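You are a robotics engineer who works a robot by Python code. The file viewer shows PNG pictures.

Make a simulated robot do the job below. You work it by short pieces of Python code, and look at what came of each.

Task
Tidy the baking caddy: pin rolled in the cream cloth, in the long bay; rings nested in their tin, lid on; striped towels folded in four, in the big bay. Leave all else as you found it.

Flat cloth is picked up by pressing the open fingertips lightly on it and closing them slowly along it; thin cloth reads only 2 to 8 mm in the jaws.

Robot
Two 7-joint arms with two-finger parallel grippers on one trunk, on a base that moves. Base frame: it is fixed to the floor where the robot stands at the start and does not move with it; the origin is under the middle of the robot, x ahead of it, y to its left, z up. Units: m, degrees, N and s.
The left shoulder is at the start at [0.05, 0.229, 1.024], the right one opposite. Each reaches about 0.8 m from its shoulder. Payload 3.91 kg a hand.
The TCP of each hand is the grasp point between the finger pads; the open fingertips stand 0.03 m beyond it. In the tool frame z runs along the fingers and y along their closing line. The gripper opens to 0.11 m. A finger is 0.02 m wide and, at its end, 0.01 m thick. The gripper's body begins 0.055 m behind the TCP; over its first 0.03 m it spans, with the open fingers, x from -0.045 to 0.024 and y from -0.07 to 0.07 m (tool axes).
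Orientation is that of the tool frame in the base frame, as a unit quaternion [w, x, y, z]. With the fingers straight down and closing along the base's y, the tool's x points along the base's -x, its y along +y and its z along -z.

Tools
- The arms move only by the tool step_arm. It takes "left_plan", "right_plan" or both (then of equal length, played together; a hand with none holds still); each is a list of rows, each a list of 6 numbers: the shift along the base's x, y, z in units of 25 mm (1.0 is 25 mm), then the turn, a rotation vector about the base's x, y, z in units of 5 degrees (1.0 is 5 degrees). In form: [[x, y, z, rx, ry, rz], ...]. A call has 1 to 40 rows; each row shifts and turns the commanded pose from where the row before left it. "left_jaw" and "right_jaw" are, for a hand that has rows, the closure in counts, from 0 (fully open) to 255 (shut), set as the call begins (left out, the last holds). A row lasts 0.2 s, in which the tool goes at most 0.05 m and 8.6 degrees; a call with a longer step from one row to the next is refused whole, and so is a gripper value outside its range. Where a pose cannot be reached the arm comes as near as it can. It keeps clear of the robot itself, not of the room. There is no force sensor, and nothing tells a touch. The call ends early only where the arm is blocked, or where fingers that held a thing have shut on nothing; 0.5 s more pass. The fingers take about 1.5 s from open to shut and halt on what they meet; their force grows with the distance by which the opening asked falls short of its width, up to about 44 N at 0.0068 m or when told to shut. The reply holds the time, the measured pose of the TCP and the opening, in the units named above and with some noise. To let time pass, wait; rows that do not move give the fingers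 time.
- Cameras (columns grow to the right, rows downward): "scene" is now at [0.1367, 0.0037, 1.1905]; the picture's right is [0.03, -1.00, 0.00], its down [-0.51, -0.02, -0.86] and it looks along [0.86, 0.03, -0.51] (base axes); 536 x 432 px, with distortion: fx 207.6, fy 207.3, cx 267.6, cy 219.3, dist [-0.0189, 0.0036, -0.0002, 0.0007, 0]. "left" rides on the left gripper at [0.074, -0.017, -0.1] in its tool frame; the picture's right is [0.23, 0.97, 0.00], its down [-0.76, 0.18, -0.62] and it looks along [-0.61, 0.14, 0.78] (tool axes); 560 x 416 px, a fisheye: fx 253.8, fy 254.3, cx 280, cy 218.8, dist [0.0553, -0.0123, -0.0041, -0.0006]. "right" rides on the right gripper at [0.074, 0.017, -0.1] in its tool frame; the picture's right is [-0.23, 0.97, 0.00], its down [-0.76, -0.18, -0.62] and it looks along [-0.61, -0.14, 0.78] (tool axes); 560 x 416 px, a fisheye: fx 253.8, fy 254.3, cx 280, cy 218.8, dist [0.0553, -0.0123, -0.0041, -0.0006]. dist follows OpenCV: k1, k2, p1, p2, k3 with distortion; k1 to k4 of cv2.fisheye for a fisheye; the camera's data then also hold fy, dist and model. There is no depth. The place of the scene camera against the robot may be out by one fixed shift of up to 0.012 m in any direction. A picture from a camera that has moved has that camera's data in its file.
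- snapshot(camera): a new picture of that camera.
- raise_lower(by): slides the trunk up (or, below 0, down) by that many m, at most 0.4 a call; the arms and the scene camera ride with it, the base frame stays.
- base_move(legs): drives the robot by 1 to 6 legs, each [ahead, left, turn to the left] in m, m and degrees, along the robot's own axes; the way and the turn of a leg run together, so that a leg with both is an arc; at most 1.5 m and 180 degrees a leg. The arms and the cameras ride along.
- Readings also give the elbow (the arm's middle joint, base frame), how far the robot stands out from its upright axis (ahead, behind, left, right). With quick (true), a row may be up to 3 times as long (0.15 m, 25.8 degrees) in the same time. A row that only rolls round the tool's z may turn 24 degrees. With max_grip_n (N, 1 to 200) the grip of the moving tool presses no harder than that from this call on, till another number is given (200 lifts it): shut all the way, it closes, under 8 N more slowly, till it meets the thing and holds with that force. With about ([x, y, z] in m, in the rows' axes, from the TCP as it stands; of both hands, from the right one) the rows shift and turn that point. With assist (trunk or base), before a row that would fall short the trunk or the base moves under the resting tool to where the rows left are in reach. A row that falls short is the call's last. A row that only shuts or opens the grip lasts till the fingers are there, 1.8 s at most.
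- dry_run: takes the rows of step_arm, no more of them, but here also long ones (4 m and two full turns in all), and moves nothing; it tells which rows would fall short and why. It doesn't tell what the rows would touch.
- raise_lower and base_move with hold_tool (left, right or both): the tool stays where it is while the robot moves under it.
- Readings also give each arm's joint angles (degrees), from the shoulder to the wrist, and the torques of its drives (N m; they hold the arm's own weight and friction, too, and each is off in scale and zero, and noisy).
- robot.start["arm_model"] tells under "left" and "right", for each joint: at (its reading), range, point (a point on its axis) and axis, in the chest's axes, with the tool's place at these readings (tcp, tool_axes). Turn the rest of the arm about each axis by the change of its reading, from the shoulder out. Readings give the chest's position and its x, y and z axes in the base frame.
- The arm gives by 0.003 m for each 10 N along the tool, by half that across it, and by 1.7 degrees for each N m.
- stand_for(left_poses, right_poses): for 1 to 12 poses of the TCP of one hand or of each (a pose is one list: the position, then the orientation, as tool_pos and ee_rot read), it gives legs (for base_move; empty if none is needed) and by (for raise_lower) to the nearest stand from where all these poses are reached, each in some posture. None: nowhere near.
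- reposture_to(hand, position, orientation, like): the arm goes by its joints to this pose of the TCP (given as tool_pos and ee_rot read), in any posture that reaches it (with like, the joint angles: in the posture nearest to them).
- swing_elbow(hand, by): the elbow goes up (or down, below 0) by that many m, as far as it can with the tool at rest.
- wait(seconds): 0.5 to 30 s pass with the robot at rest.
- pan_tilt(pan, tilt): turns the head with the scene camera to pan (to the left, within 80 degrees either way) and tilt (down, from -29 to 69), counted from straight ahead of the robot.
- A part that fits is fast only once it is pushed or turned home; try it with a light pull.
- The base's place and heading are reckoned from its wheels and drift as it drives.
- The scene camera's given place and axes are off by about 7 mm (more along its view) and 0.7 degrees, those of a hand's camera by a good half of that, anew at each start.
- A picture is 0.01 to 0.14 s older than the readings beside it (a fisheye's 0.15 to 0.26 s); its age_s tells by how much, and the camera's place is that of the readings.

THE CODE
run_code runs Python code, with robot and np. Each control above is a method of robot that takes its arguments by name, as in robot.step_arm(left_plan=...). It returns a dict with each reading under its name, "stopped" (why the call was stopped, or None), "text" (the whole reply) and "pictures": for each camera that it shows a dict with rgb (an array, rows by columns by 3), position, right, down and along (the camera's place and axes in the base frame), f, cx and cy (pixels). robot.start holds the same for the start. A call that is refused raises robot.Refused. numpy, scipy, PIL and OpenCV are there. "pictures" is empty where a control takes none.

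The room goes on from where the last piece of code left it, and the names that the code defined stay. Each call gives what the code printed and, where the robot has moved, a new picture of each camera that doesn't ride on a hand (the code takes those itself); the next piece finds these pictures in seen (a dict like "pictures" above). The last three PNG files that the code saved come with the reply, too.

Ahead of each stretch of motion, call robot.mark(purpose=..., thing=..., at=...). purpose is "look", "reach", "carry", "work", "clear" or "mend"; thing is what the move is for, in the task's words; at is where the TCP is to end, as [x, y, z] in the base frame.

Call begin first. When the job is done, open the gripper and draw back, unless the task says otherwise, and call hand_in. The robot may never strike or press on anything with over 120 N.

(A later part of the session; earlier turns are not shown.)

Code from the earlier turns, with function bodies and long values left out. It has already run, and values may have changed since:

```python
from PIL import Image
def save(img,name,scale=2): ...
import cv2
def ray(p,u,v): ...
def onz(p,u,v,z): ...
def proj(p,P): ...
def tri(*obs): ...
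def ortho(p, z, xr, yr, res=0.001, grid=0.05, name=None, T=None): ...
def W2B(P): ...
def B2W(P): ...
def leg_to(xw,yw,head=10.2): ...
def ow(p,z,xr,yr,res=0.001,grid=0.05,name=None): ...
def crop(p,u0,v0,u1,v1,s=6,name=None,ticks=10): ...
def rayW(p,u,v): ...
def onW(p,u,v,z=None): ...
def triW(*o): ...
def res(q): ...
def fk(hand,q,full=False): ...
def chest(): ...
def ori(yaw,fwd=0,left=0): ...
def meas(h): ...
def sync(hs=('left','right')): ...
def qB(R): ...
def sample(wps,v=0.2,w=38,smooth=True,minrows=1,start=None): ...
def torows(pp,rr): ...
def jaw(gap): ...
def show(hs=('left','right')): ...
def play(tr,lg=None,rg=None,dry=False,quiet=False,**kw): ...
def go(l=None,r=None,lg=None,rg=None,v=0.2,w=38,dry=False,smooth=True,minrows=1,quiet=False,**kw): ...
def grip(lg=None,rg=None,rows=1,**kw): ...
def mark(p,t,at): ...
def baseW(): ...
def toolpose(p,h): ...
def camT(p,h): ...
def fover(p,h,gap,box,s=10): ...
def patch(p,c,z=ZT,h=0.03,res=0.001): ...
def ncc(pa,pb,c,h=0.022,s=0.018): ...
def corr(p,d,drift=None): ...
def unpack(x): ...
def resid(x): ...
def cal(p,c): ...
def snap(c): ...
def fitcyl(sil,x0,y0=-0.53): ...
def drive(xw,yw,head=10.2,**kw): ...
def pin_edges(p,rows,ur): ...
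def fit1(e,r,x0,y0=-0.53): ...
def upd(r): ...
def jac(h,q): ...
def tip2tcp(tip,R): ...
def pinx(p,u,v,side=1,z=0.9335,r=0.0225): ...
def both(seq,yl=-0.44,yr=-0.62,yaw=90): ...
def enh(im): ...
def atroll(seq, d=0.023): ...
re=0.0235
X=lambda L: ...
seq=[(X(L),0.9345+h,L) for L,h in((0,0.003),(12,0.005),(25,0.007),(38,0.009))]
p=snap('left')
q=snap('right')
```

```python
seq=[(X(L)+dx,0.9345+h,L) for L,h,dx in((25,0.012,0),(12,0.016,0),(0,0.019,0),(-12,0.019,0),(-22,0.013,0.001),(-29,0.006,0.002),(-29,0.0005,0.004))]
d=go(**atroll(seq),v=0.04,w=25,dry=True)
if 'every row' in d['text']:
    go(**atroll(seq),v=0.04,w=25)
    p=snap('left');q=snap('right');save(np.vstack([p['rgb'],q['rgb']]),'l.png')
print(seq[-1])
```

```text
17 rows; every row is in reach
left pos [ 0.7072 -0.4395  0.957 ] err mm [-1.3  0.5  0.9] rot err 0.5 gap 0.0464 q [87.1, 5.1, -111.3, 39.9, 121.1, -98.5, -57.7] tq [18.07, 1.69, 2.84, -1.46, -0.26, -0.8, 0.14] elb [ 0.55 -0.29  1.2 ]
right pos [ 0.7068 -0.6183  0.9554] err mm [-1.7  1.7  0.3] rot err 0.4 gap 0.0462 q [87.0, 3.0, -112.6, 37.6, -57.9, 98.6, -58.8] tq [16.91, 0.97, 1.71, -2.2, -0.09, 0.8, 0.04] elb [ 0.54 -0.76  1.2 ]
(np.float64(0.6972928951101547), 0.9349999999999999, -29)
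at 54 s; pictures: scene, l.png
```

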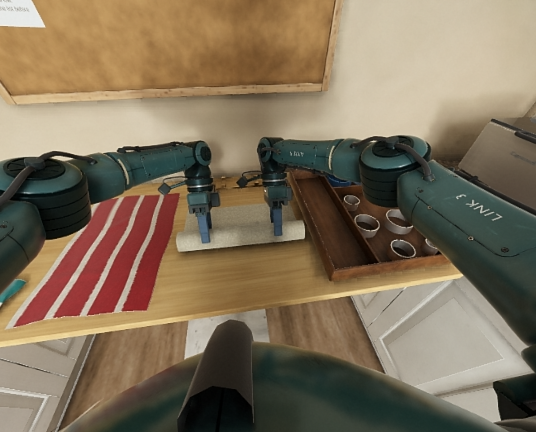

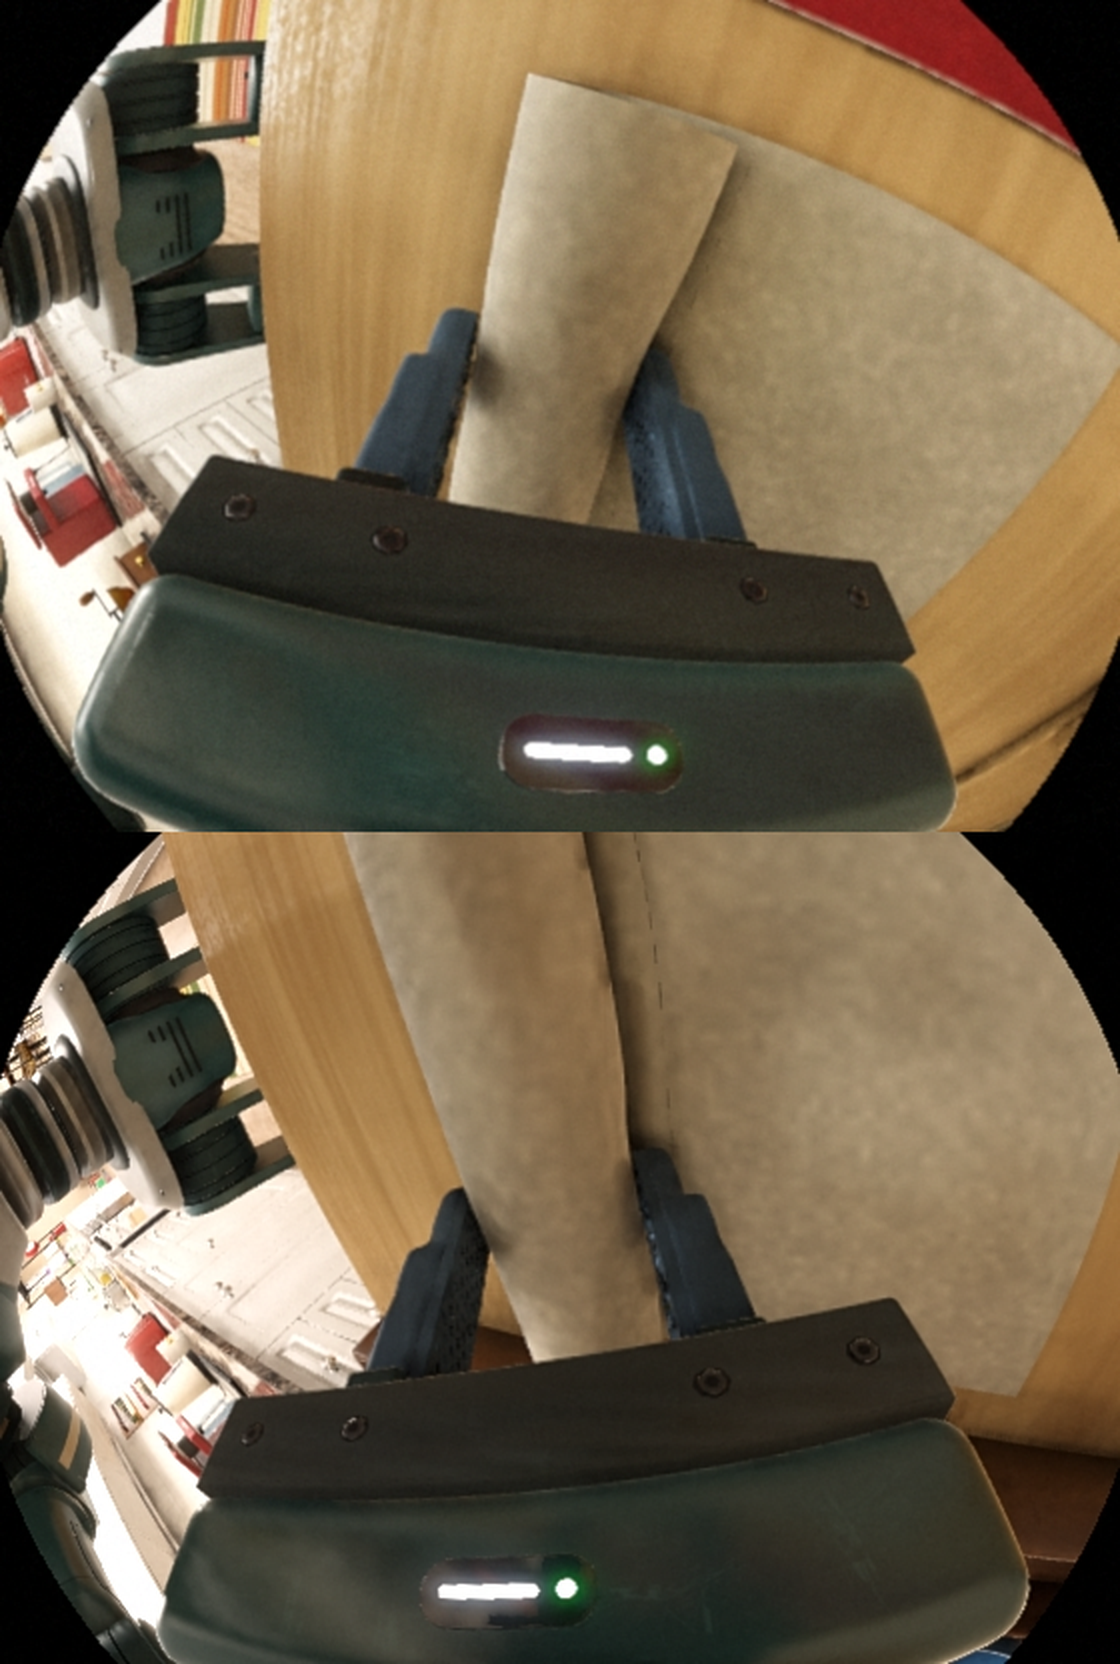

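```python
print('tip',[onW(q,u/2,(v-832)/2,0.912).round(3) for u,v in((636,840),(660,990),(668,1120))],[onW(p,u/2,v/2,0.912).round(3) for u,v in((712,235),(685,290))])
print('far',onW(q,1018/2,(1395-832)/2,0.911),onW(p,1118/2,345/2,0.911))
Image.fromarray(enh(np.hstack([crop(p,300,40,400,200,6),crop(q,270,0,370,160,6)]))).save('a.png')
```

```text
tip [array([ 0.727, -0.529,  0.912]), array([ 0.726, -0.566,  0.912]), array([ 0.723, -0.601,  0.912])] [array([ 0.721, -0.393,  0.912]), array([ 0.719, -0.411,  0.912])]
far [ 0.84585215 -0.68802447  0.911     ] [ 0.83642195 -0.36291584  0.911     ]
at 54 s; pictures: a.png
```

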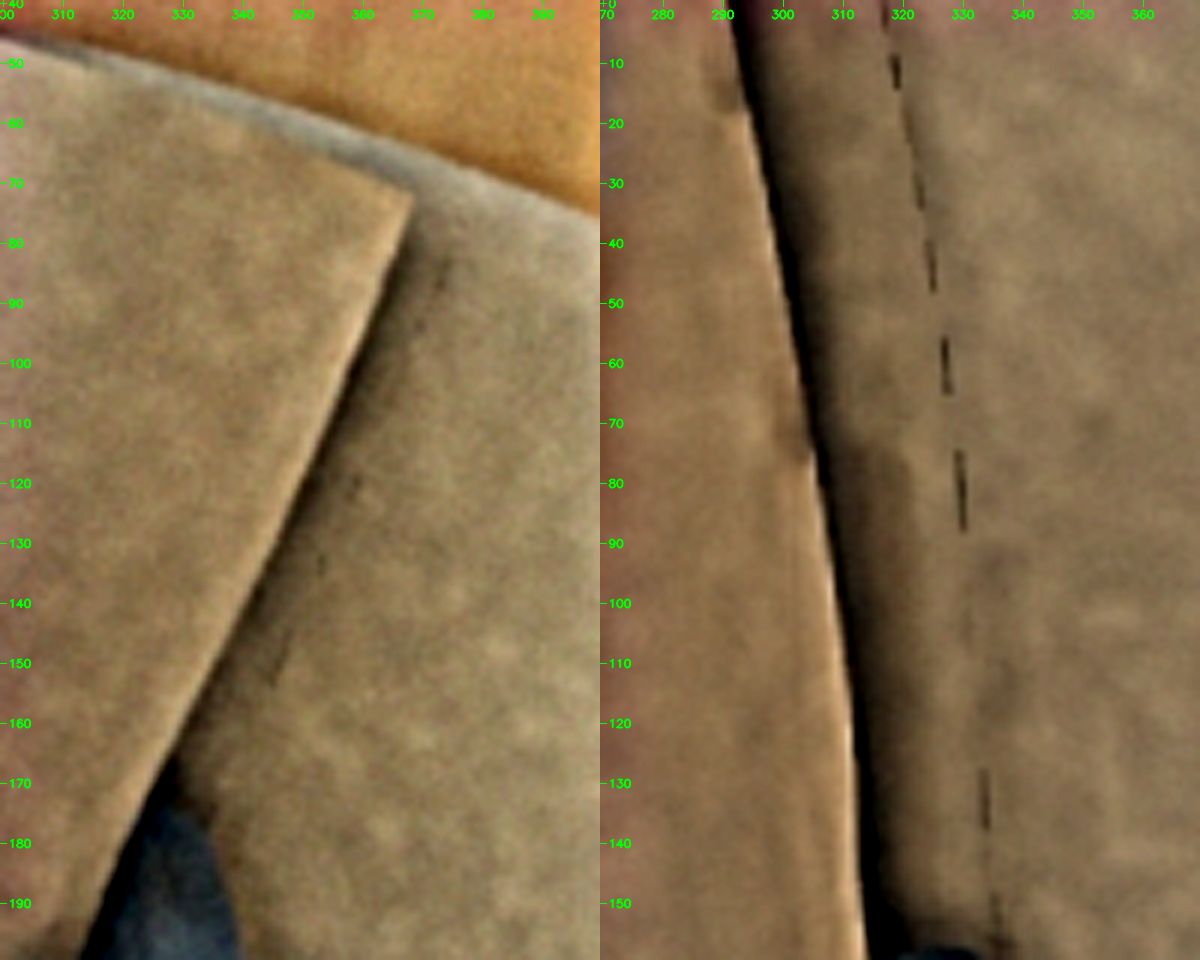

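```python
xc=0.697
mark('reach','pin in the cream cloth',[0.687,-0.44,0.955])
grip(lg=0.054,rg=0.054,quiet=True)
go(**atroll([(xc,0.936,-15,0.027),(xc,0.936,10,0.027),(xc,0.9355,25,0.024)]),lg=0.064,rg=0.064,v=0.06,w=35)
drive(0.25,-0.545,10.2,hold_tool='both');show()
p=snap('left');q=snap('right');save(np.vstack([p['rgb'],q['rgb']]),'l.png')
```

```text
left pos [ 0.6858 -0.4393  0.9596] err mm [-1.   0.7  1.3] rot err 0.2 gap 0.0636 q [104.3, 23.6, -124.8, 104.9, 67.1, -56.4, 2.1] tq [13.96, 0.17, 4.98, -0.5, -0.39, -0.03, 0.02] elb [ 0.52 -0.19  1.28]
right pos [ 0.6858 -0.6187  0.9584] err mm [-1.1  1.3  1.1] rot err 0.4 gap 0.0642 q [105.2, 21.7, -126.1, 103.9, -111.6, 54.5, 1.5] tq [13.93, -0.86, 4.61, -1.57, -0.22, -0.07, 0.01] elb [ 0.52 -0.86  1.29]
base (array([ 0.2538, -0.5401]), 9.9) None [0.3433, -0.4907, 1.223]
left pos [ 0.6862 -0.438   0.9591] err mm [0. 0. 0.] rot err 0.0 gap 0.0636 q [105.4, 28.3, -125.6, 119.6, 59.6, -61.1, 12.2] tq [12.31, -0.53, 4.92, 0.01, -0.24, -0.14, 0.0] elb [ 0.57 -0.18  1.29]
right pos [ 0.6865 -0.6185  0.9584] err mm [0. 0. 0.] rot err 0.0 gap 0.0642 q [105.6, 21.8, -125.2, 116.6, -117.7, 60.8, 14.7] tq [12.15, -0.86, 4.3, -0.58, -0.26, -0.06, -0.03] elb [ 0.59 -0.87  1.29]
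at 64 s; pictures: scene, l.png
```

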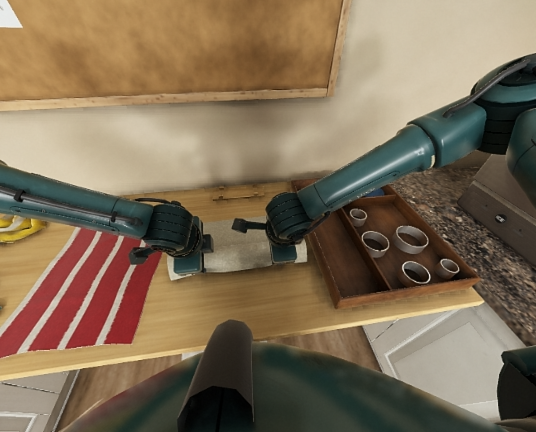

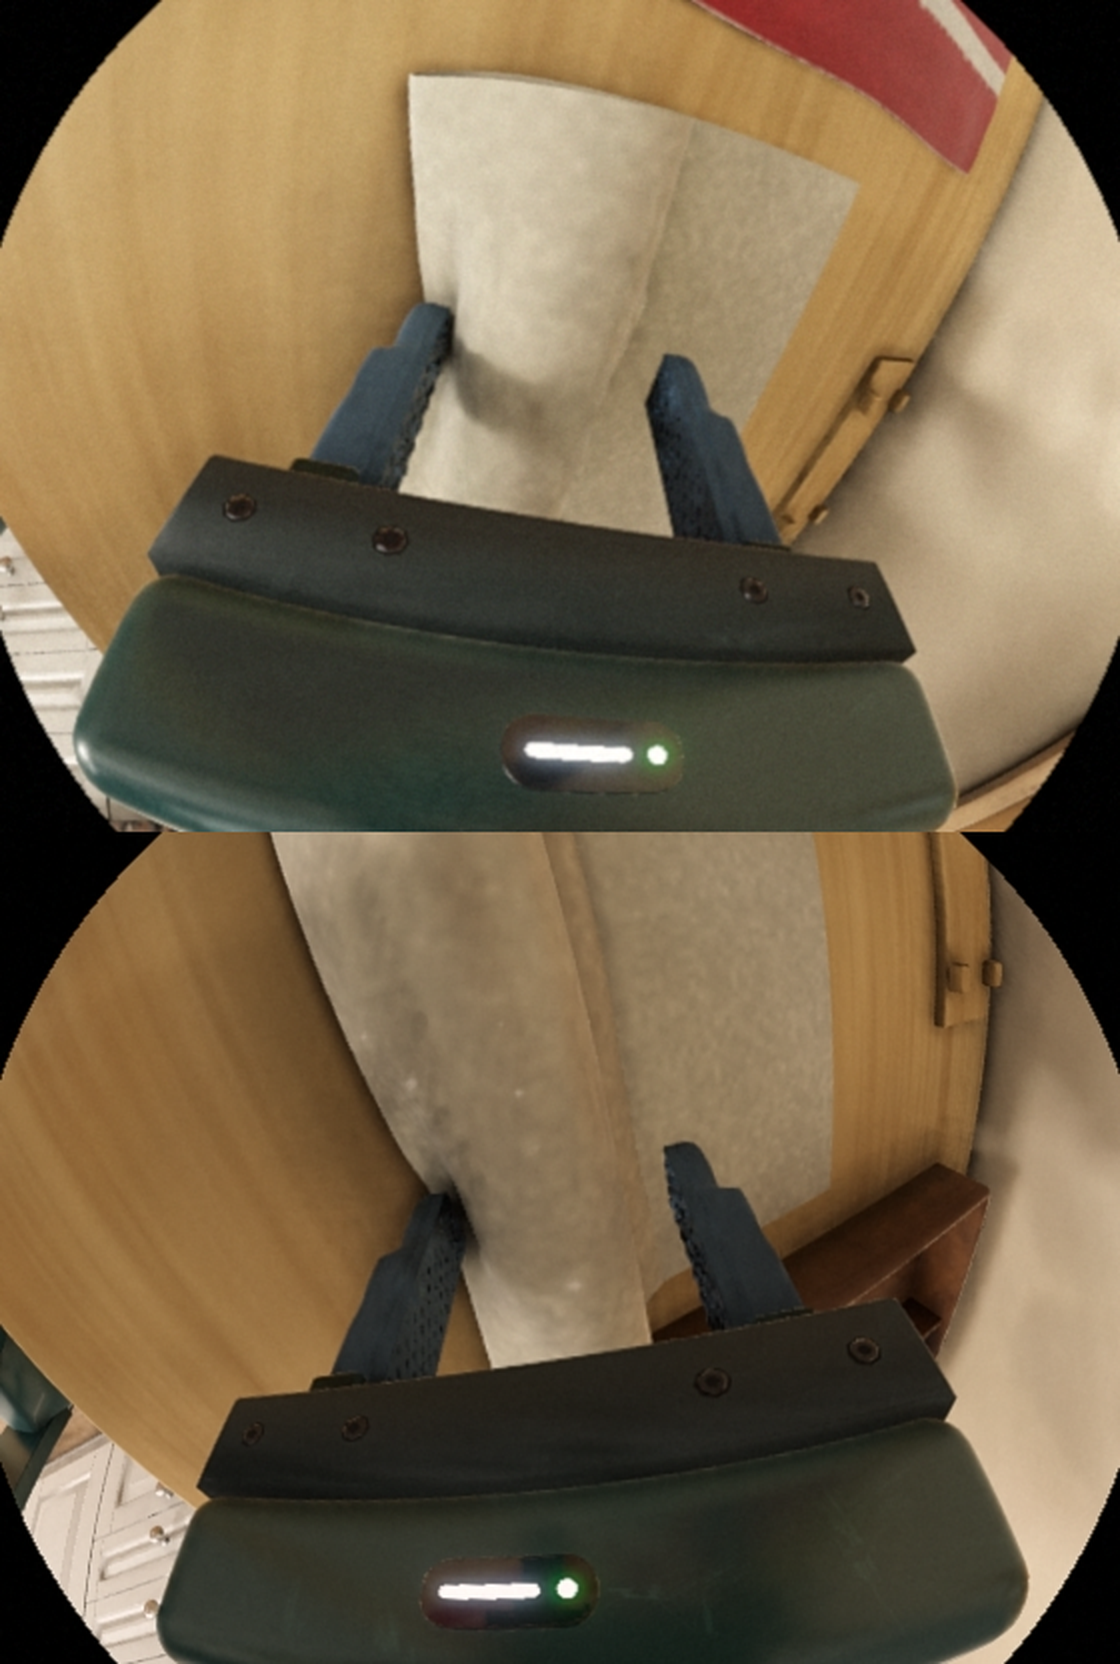

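```python
s=snap('scene')
print('rear',[pinx(p,u/2,v/2,-1,0.9345,0.024) for u,v in((410,80),(416,220),(408,470))],[pinx(q,u/2,(v-832)/2,-1,0.9345,0.024) for u,v in((272,836),(340,1030),(400,1150),(490,1350))])
print('front',[pinx(p,u/2,v/2,1,0.9345,0.024) for u,v in((690,130),(655,260),(600,400))],[pinx(q,u/2,(v-832)/2,1,0.9345,0.024) for u,v in((545,836),(605,1080),(648,1320))])
print('tip',[onW(q,u/2,(v-832)/2,0.912).round(3) for u,v in((580,840),(612,990),(672,1270))])
print('far',onW(q,832/2,(1187-832)/2,0.911),onW(p,858/2,185/2,0.911))
Image.fromarray(enh(np.hstack([crop(p,190,20,380,260,4),crop(q,130,0,370,240,4)]))).save('a.png');crop(s,150,200,330,300,8,'b.png');
```

```text
rear [(np.float64(0.6726), np.float64(-0.369)), (np.float64(0.6785), np.float64(-0.399)), (np.float64(0.6827), np.float64(-0.475))] [(np.float64(0.6835), np.float64(-0.506)), (np.float64(0.6834), np.float64(-0.553)), (np.float64(0.6858), np.float64(-0.586)), (np.float64(0.6859), np.float64(-0.659))]
front [(np.float64(0.6877), np.float64(-0.366)), (np.float64(0.6905), np.float64(-0.404)), (np.float64(0.6889), np.float64(-0.454))] [(np.float64(0.6922), np.float64(-0.523)), (np.float64(0.6932), np.float64(-0.588)), (np.float64(0.6931), np.float64(-0.681))]
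tip [array([ 0.74 , -0.521,  0.912]), array([ 0.739, -0.569,  0.912]), array([ 0.746, -0.685,  0.912])]
far [ 0.84951463 -0.687527    0.911     ] [ 0.83724618 -0.3613033   0.911     ]
at 64 s; pictures: a.png, b.png
```

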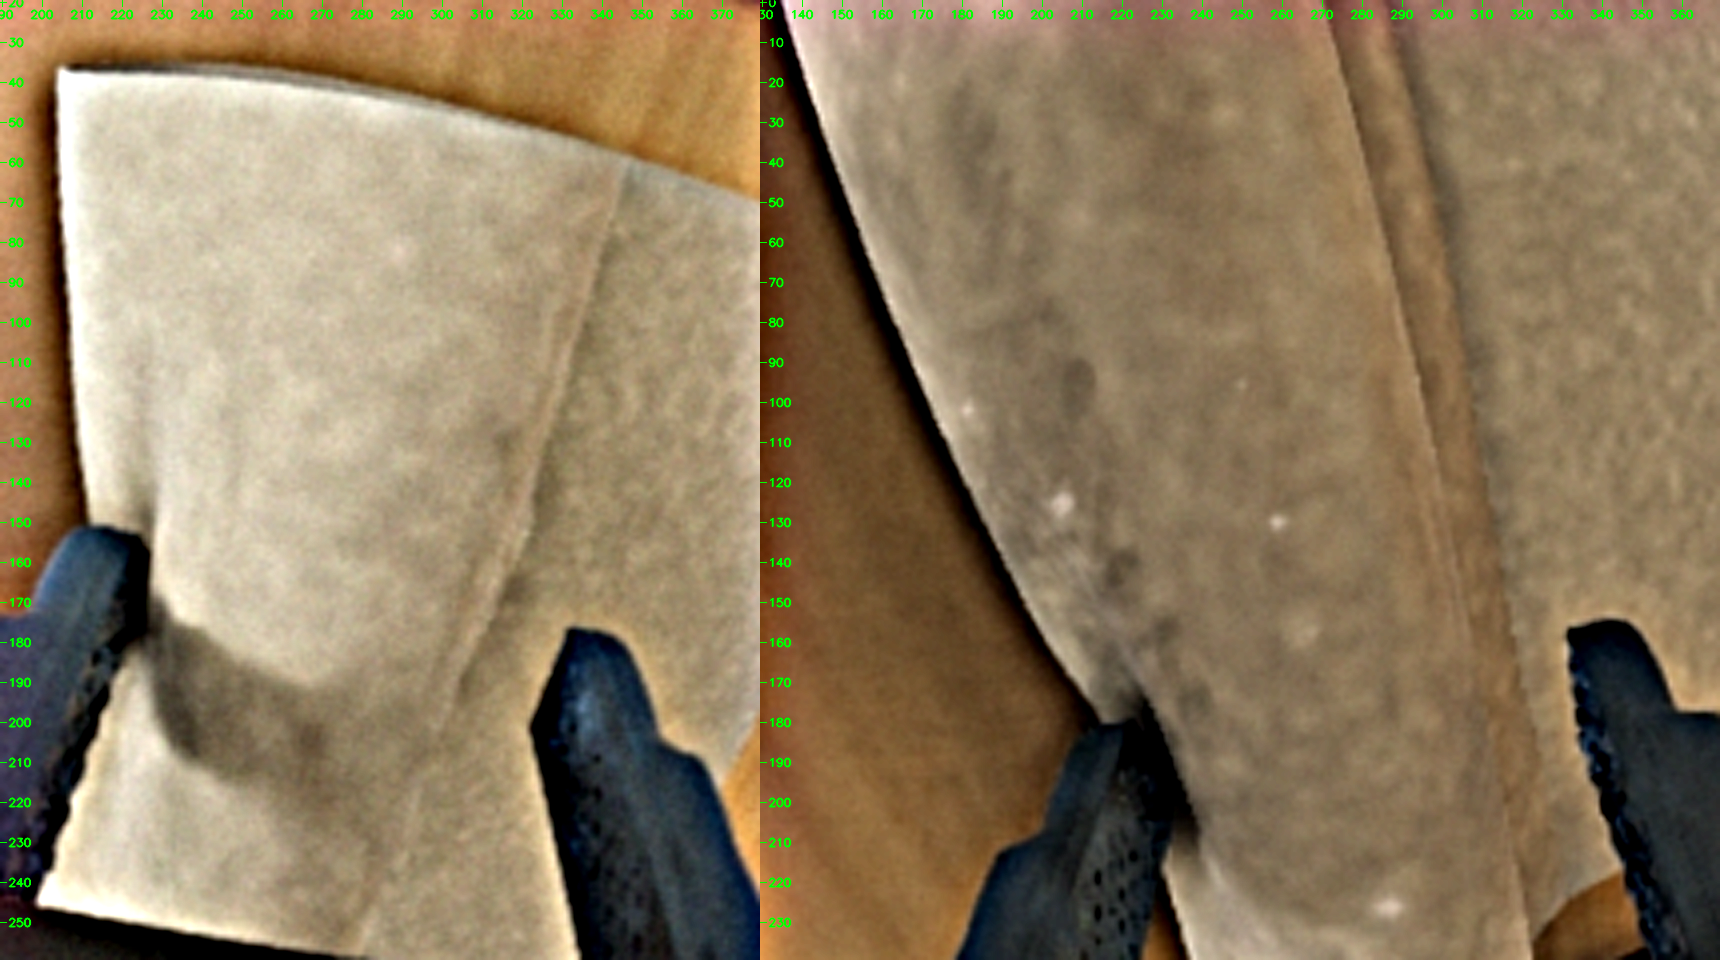

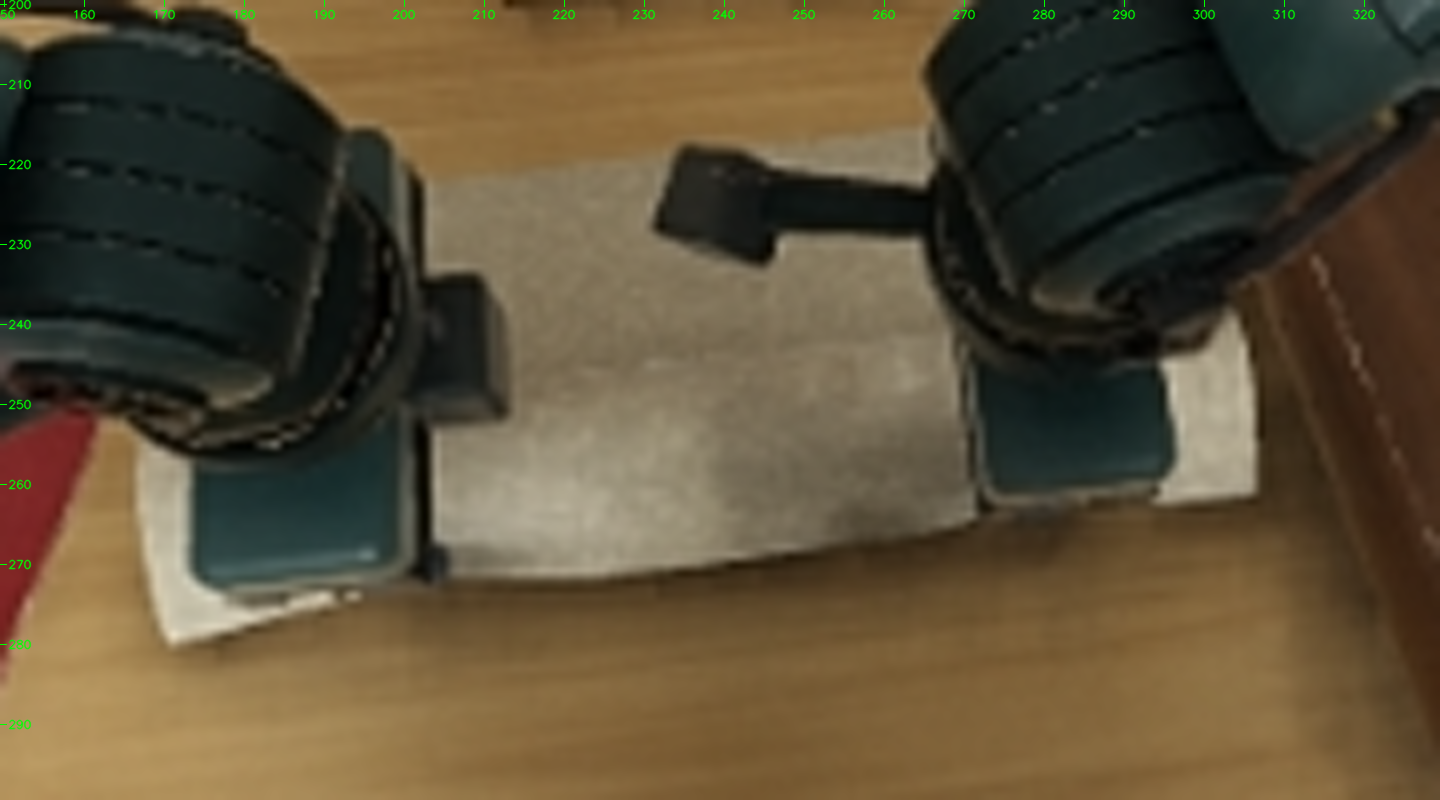

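```python
xc=0.690
mark('work','pin in the cream cloth',[0.712,-0.44,0.955])
go(**atroll([(xc,0.935,25,0.0235)]),v=0.04,smooth=False,quiet=True)
grip(lg=0,rg=0,max_grip_n=25)
seq=[(xc+dx,0.9345+h,L) for L,h,dx in((20,0.008,0),(8,0.016,0),(-8,0.022,0),(-22,0.022,0.001),(-33,0.018,0.003))]
d=go(**atroll(seq),v=0.04,w=25,dry=True)
if 'every row' in d['text']:
    go(**atroll(seq),v=0.04,w=25)
    p=snap('left');q=snap('right');save(np.vstack([p['rgb'],q['rgb']]),'l.png')
```

```text
left pos [ 0.6798 -0.44    0.9578] err mm [-0.2 -0.   0.5] rot err 0.0 gap 0.0462 q [105.1, 28.1, -125.5, 120.7, 58.8, -61.8, 13.4] tq [13.1, -0.43, 4.64, 0.69, -0.39, -0.21, 0.05] elb [ 0.58 -0.18  1.28]
right pos [ 0.6803 -0.62    0.9575] err mm [0.2 0.  1.2] rot err 0.3 gap 0.0462 q [105.5, 22.0, -125.4, 118.1, -119.5, 61.6, 16.6] tq [11.28, -1.15, 3.84, -0.42, -0.02, -0.04, 0.06] elb [ 0.59 -0.87  1.29]
14 rows; every row is in reach
left pos [ 0.7052 -0.4407  0.973 ] err mm [-0.3 -0.7  0.2] rot err 0.3 gap 0.0462 q [92.7, 16.7, -113.5, 67.0, 125.9, -93.5, -46.0] tq [16.98, 0.73, 4.85, -0.66, 0.13, -0.62, 0.25] elb [ 0.6  -0.24  1.23]
right pos [ 0.7058 -0.6196  0.9718] err mm [0.3 0.4 0. ] rot err 0.2 gap 0.0464 q [91.3, 12.8, -111.5, 64.1, -54.8, 94.1, -44.1] tq [16.2, 0.03, 4.06, -0.42, 0.25, 0.67, 0.07] elb [ 0.61 -0.82  1.22]
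at 69 s; pictures: scene, l.png
```

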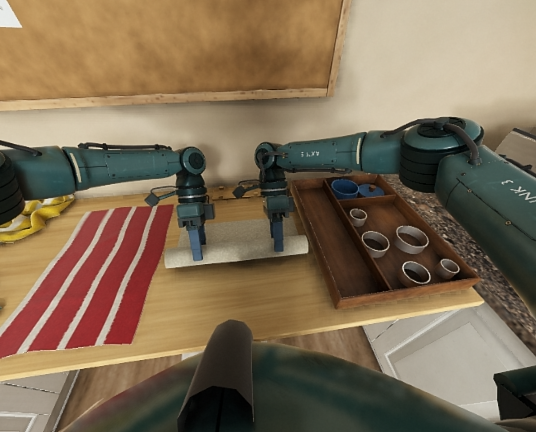

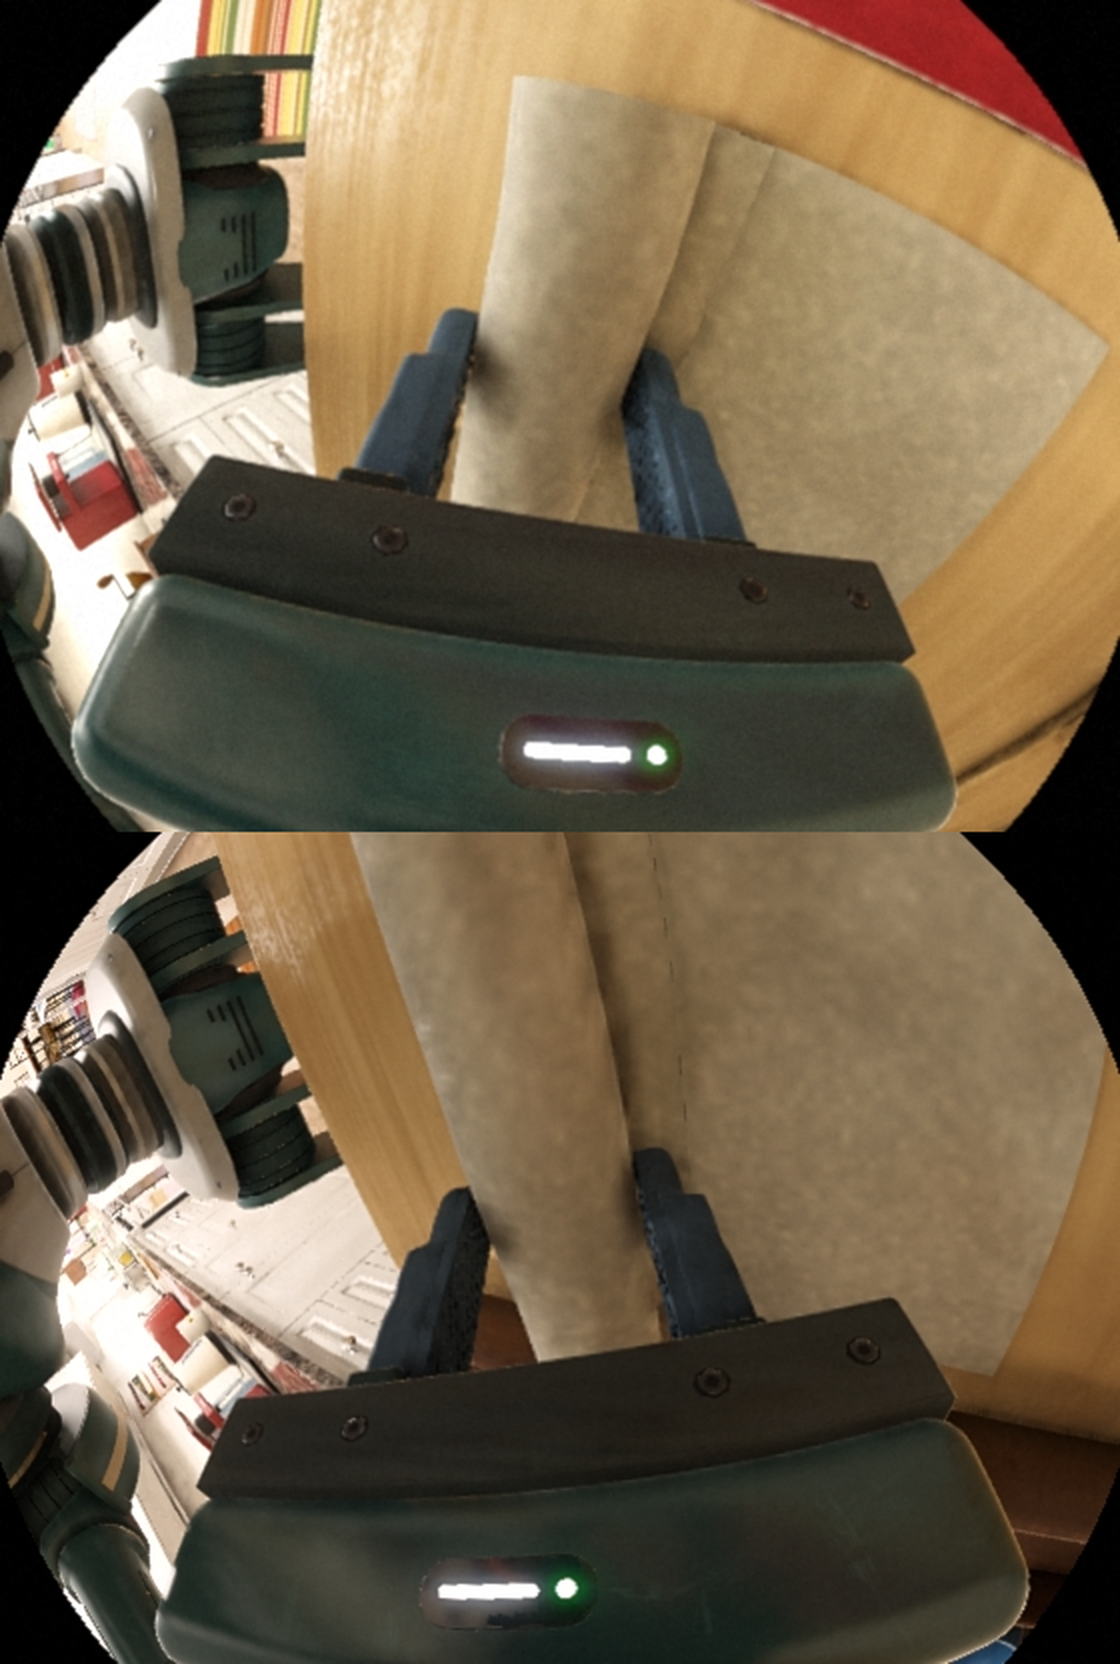

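```python
go(**atroll([(0.697,0.945,-33),(0.704,0.9365,-32)]),v=0.03)
mark('clear','pin in the cream cloth',[0.73,-0.44,1.0])
grip(lg=0.055,rg=0.055)
go(**atroll([(0.704,0.9375,-32,0.036)]),v=0.05,smooth=False,quiet=True)
go(**atroll([(0.704,0.9375,-28,0.06),(0.695,0.938,5,0.075)]),lg=0.066,rg=0.066,v=0.08)
p=snap('left');q=snap('right');save(np.vstack([p['rgb'],q['rgb']]),'l.png')
```

```text
left pos [ 0.7155 -0.4407  0.9577] err mm [-0.7 -0.7  0.7] rot err 0.3 gap 0.0462 q [90.7, 15.0, -113.5, 62.9, 124.2, -93.1, -48.2] tq [16.68, 1.62, 3.66, -1.48, -0.33, -0.43, 0.31] elb [ 0.6  -0.25  1.22]
right pos [ 0.7157 -0.6194  0.9573] err mm [-0.5  0.6  1.3] rot err 0.2 gap 0.0464 q [89.5, 11.2, -111.8, 60.0, -56.1, 93.5, -46.3] tq [15.08, 0.93, 2.72, -0.59, -0.47, 0.17, 0.07] elb [ 0.61 -0.81  1.21]
left pos [ 0.7165 -0.4395  0.9576] err mm [0.3 0.5 0.6] rot err 0.4 gap 0.0542 q [90.7, 15.3, -113.5, 62.9, 124.3, -93.0, -48.0] tq [16.8, -0.44, 4.36, -0.21, 0.31, -0.32, 0.04] elb [ 0.61 -0.25  1.22]
right pos [ 0.7155 -0.6206  0.9564] err mm [-0.7 -0.6  0.4] rot err 0.2 gap 0.0546 q [89.5, 11.5, -111.9, 60.4, -56.2, 93.4, -46.2] tq [15.7, -0.3, 3.85, -0.44, 0.3, 0.13, 0.05] elb [ 0.61 -0.82  1.21]
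left pos [ 0.6881 -0.4405  1.0141] err mm [-0.4 -0.5  0.4] rot err 0.2 gap 0.0662 q [110.8, 28.8, -118.8, 107.8, 97.7, -65.9, -16.0] tq [13.17, -0.51, 5.17, -1.15, 0.07, -0.15, -0.01] elb [ 0.57 -0.18  1.31]
right pos [ 0.6878 -0.6198  1.0125] err mm [-0.6  0.2 -0.2] rot err 0.2 gap 0.0656 q [109.8, 24.0, -117.6, 105.5, -82.0, 66.2, -13.6] tq [13.31, -0.7, 5.01, -1.62, 0.01, -0.06, 0.03] elb [ 0.58 -0.88  1.31]
at 74 s; pictures: scene, l.png
```

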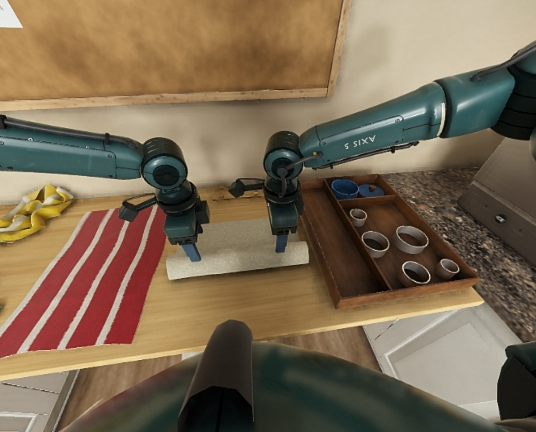

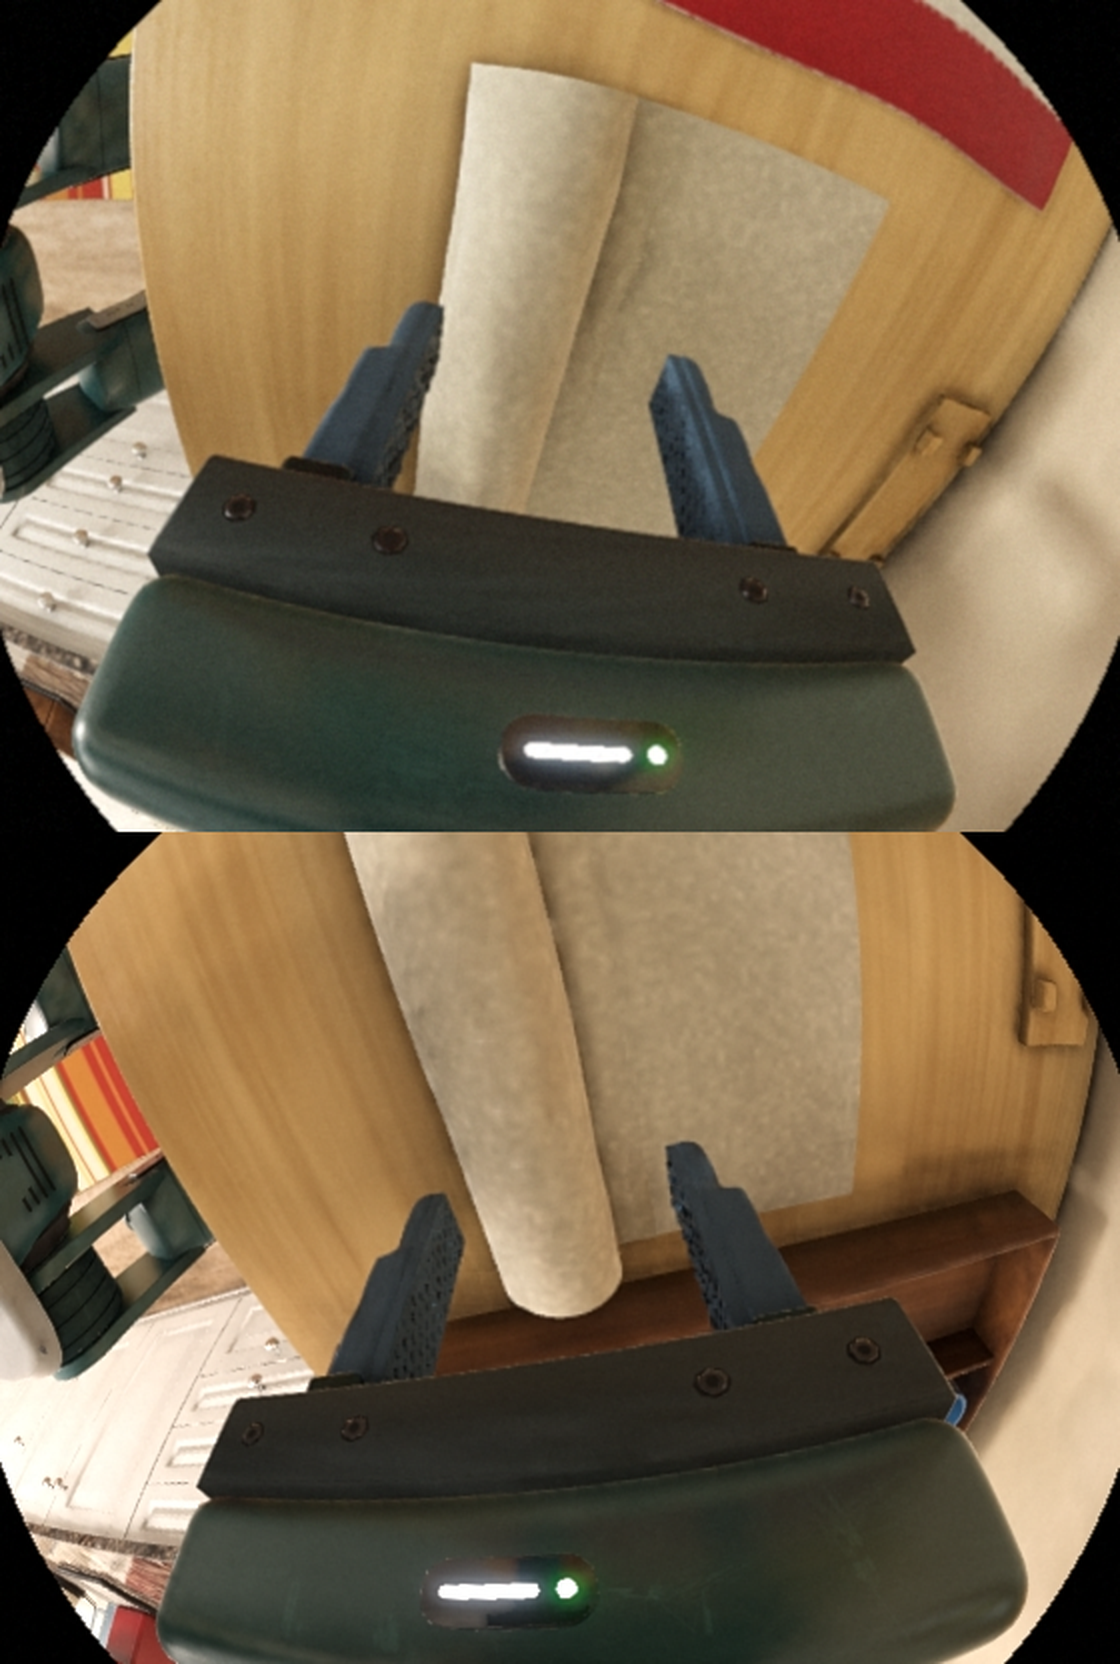

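```python
s=snap('scene')
print('rear',[pinx(p,u/2,v/2,-1,0.9345,0.024) for u,v in((472,70),(455,200),(420,470))],[pinx(q,u/2,(v-832)/2,-1,0.9345,0.024) for u,v in((345,836),(410,1030),(495,1260))])
print('front',[pinx(p,u/2,v/2,1,0.9345,0.024) for u,v in((636,105),(597,260),(532,490))],[pinx(q,u/2,(v-832)/2,1,0.9345,0.024) for u,v in((528,836),(582,1060),(618,1240))])
print('tip',[onW(p,u/2,v/2,0.912).round(3) for u,v in((632,280),(600,340))])
print('far',onW(q,854/2,(1193-832)/2,0.911),onW(p,888/2,205/2,0.911))
Image.fromarray(enh(np.vstack([ow(x,0.912,(0.6,0.88),(-0.75,-0.3),0.0005,0.05) for x in(p,q,s)]))).save('o.png')
```

```text
rear [(np.float64(0.6752), np.float64(-0.368)), (np.float64(0.6776), np.float64(-0.412)), (np.float64(0.677), np.float64(-0.542))] [(np.float64(0.6792), np.float64(-0.497)), (np.float64(0.6794), np.float64(-0.568)), (np.float64(0.6794), np.float64(-0.67))]
front [(np.float64(0.6809), np.float64(-0.367)), (np.float64(0.6834), np.float64(-0.424)), (np.float64(0.685), np.float64(-0.547))] [(np.float64(0.6856), np.float64(-0.516)), (np.float64(0.6856), np.float64(-0.595)), (np.float64(0.685), np.float64(-0.675))]
tip [array([ 0.731, -0.437,  0.912]), array([ 0.726, -0.469,  0.912])]
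far [ 0.84239903 -0.69802029  0.911     ] [ 0.83946056 -0.36579965  0.911     ]
at 74 s; pictures: o.png
```

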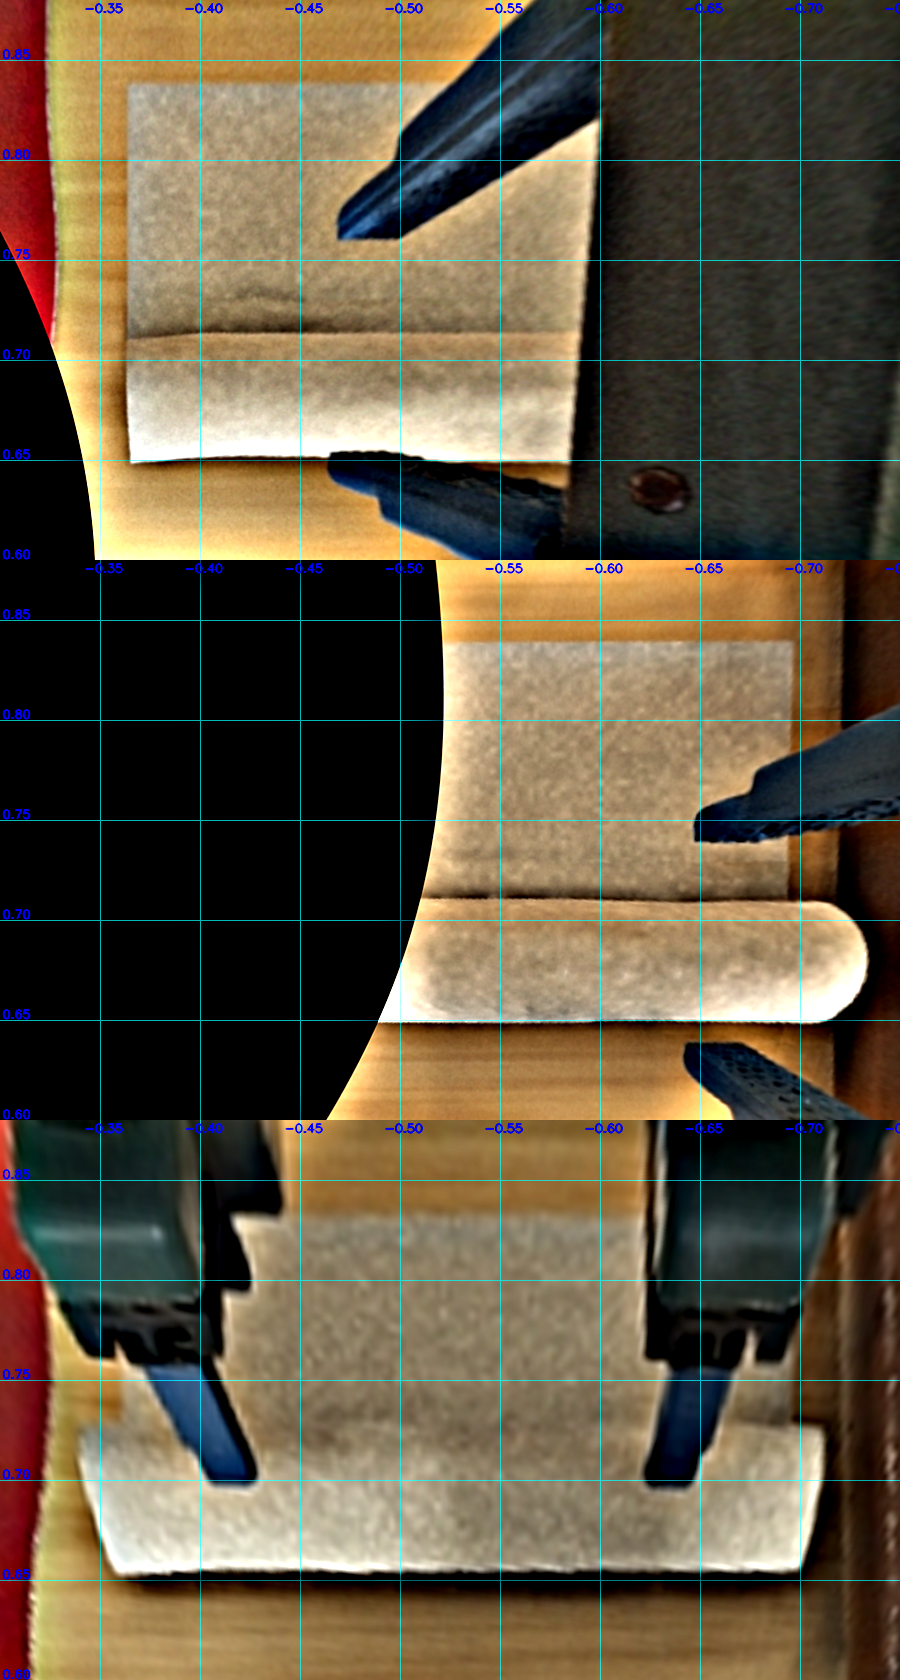

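```python
def stroke(xc,zc,r,rb,L=15,b0=-45,b1=45,w=0.013,rho=0.003,pre=0.003):
    a=np.radians(L);t=np.array([np.sin(a),-np.cos(a)]);e=np.array([np.cos(a),np.sin(a)])
    seq=[];cx=xc
    def tip(cx,b,s,pre):
        b=np.radians(b);n=np.array([np.sin(b),np.cos(b)]);u=np.array([-np.sin(b/2),-np.cos(b/2)])
        return np.array([cx,zc])+(r+rho)*n+rho*t-s*w*e+pre*u
    app=tip(cx,b0,1,-0.015)
    bs=np.linspace(b0,-L,4)
    for i,b in enumerate(bs):
        if i:cx+=rb*(r+rho)/r*np.radians(b-bs[i-1])
        seq.append(tip(cx,b,1,pre))
    cx+=rb*2*w/r
    bs=np.linspace(-L,b1,7)
    for i,b in enumerate(bs):
        if i:cx+=rb*(r+rho)/r*np.radians(b-bs[i-1])
        seq.append(tip(cx,b,-1,pre))
    off=tip(cx,b1,-1,-0.02)
    return (app[0],app[1],L),[(x,z,L) for x,z in seq],(off[0],off[1],L),cx
app,seq,off,cx=stroke(0.683,0.9345,0.0235,0.024)
print(np.round(app,4),np.round(seq,4),np.round(off,4),cx)
mark('work','pin in the cream cloth',[seq[-1][0],-0.44,seq[-1][1]+0.03])
d=go(**both([app]+seq+[off]),dry=True)
go(**both([(0.66,0.98,12),app]),lg=0.014,rg=0.014,v=0.07,minrows=4,quiet=True)
go(**both(seq),v=0.04)
p=snap('left');q=snap('right');save(np.vstack([p['rgb'],q['rgb']]),'l.png')
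```

```text
[ 0.6467  0.9608 15.    ] [[ 0.6536  0.9442 15.    ]
 [ 0.6616  0.9471 15.    ]
 [ 0.6701  0.9493 15.    ]
 [ 0.6789  0.9509 15.    ]
 [ 0.7306  0.9576 15.    ]
 [ 0.7396  0.9584 15.    ]
 [ 0.7487  0.9584 15.    ]
 [ 0.7577  0.9576 15.    ]
 [ 0.7665  0.9561 15.    ]
 [ 0.775   0.9538 15.    ]
 [ 0.783   0.9509 15.    ]] [ 0.7918  0.9722 15.    ] 0.7520649559081516
8 rows; every row is in reach
left pos [ 0.7746 -0.4398  0.9806] err mm [-0.7  0.2 -0.3] rot err 0.2 gap 0.0132 q [105.1, 23.8, -121.4, 93.7, 87.9, -58.7, -19.5] tq [15.17, -0.44, 5.51, -0.97, -0.22, 0.02, 0.05] elb [ 0.58 -0.2   1.29]
right pos [ 0.7749 -0.62    0.9799] err mm [-0.3 -0.  -0. ] rot err 0.2 gap 0.0126 q [105.4, 19.0, -122.0, 91.4, -90.5, 58.0, -17.6] tq [14.35, -0.93, 4.66, -1.24, -0.2, -0.17, 0.02] elb [ 0.59 -0.86  1.29]
at 81 s; pictures: scene, l.png
```

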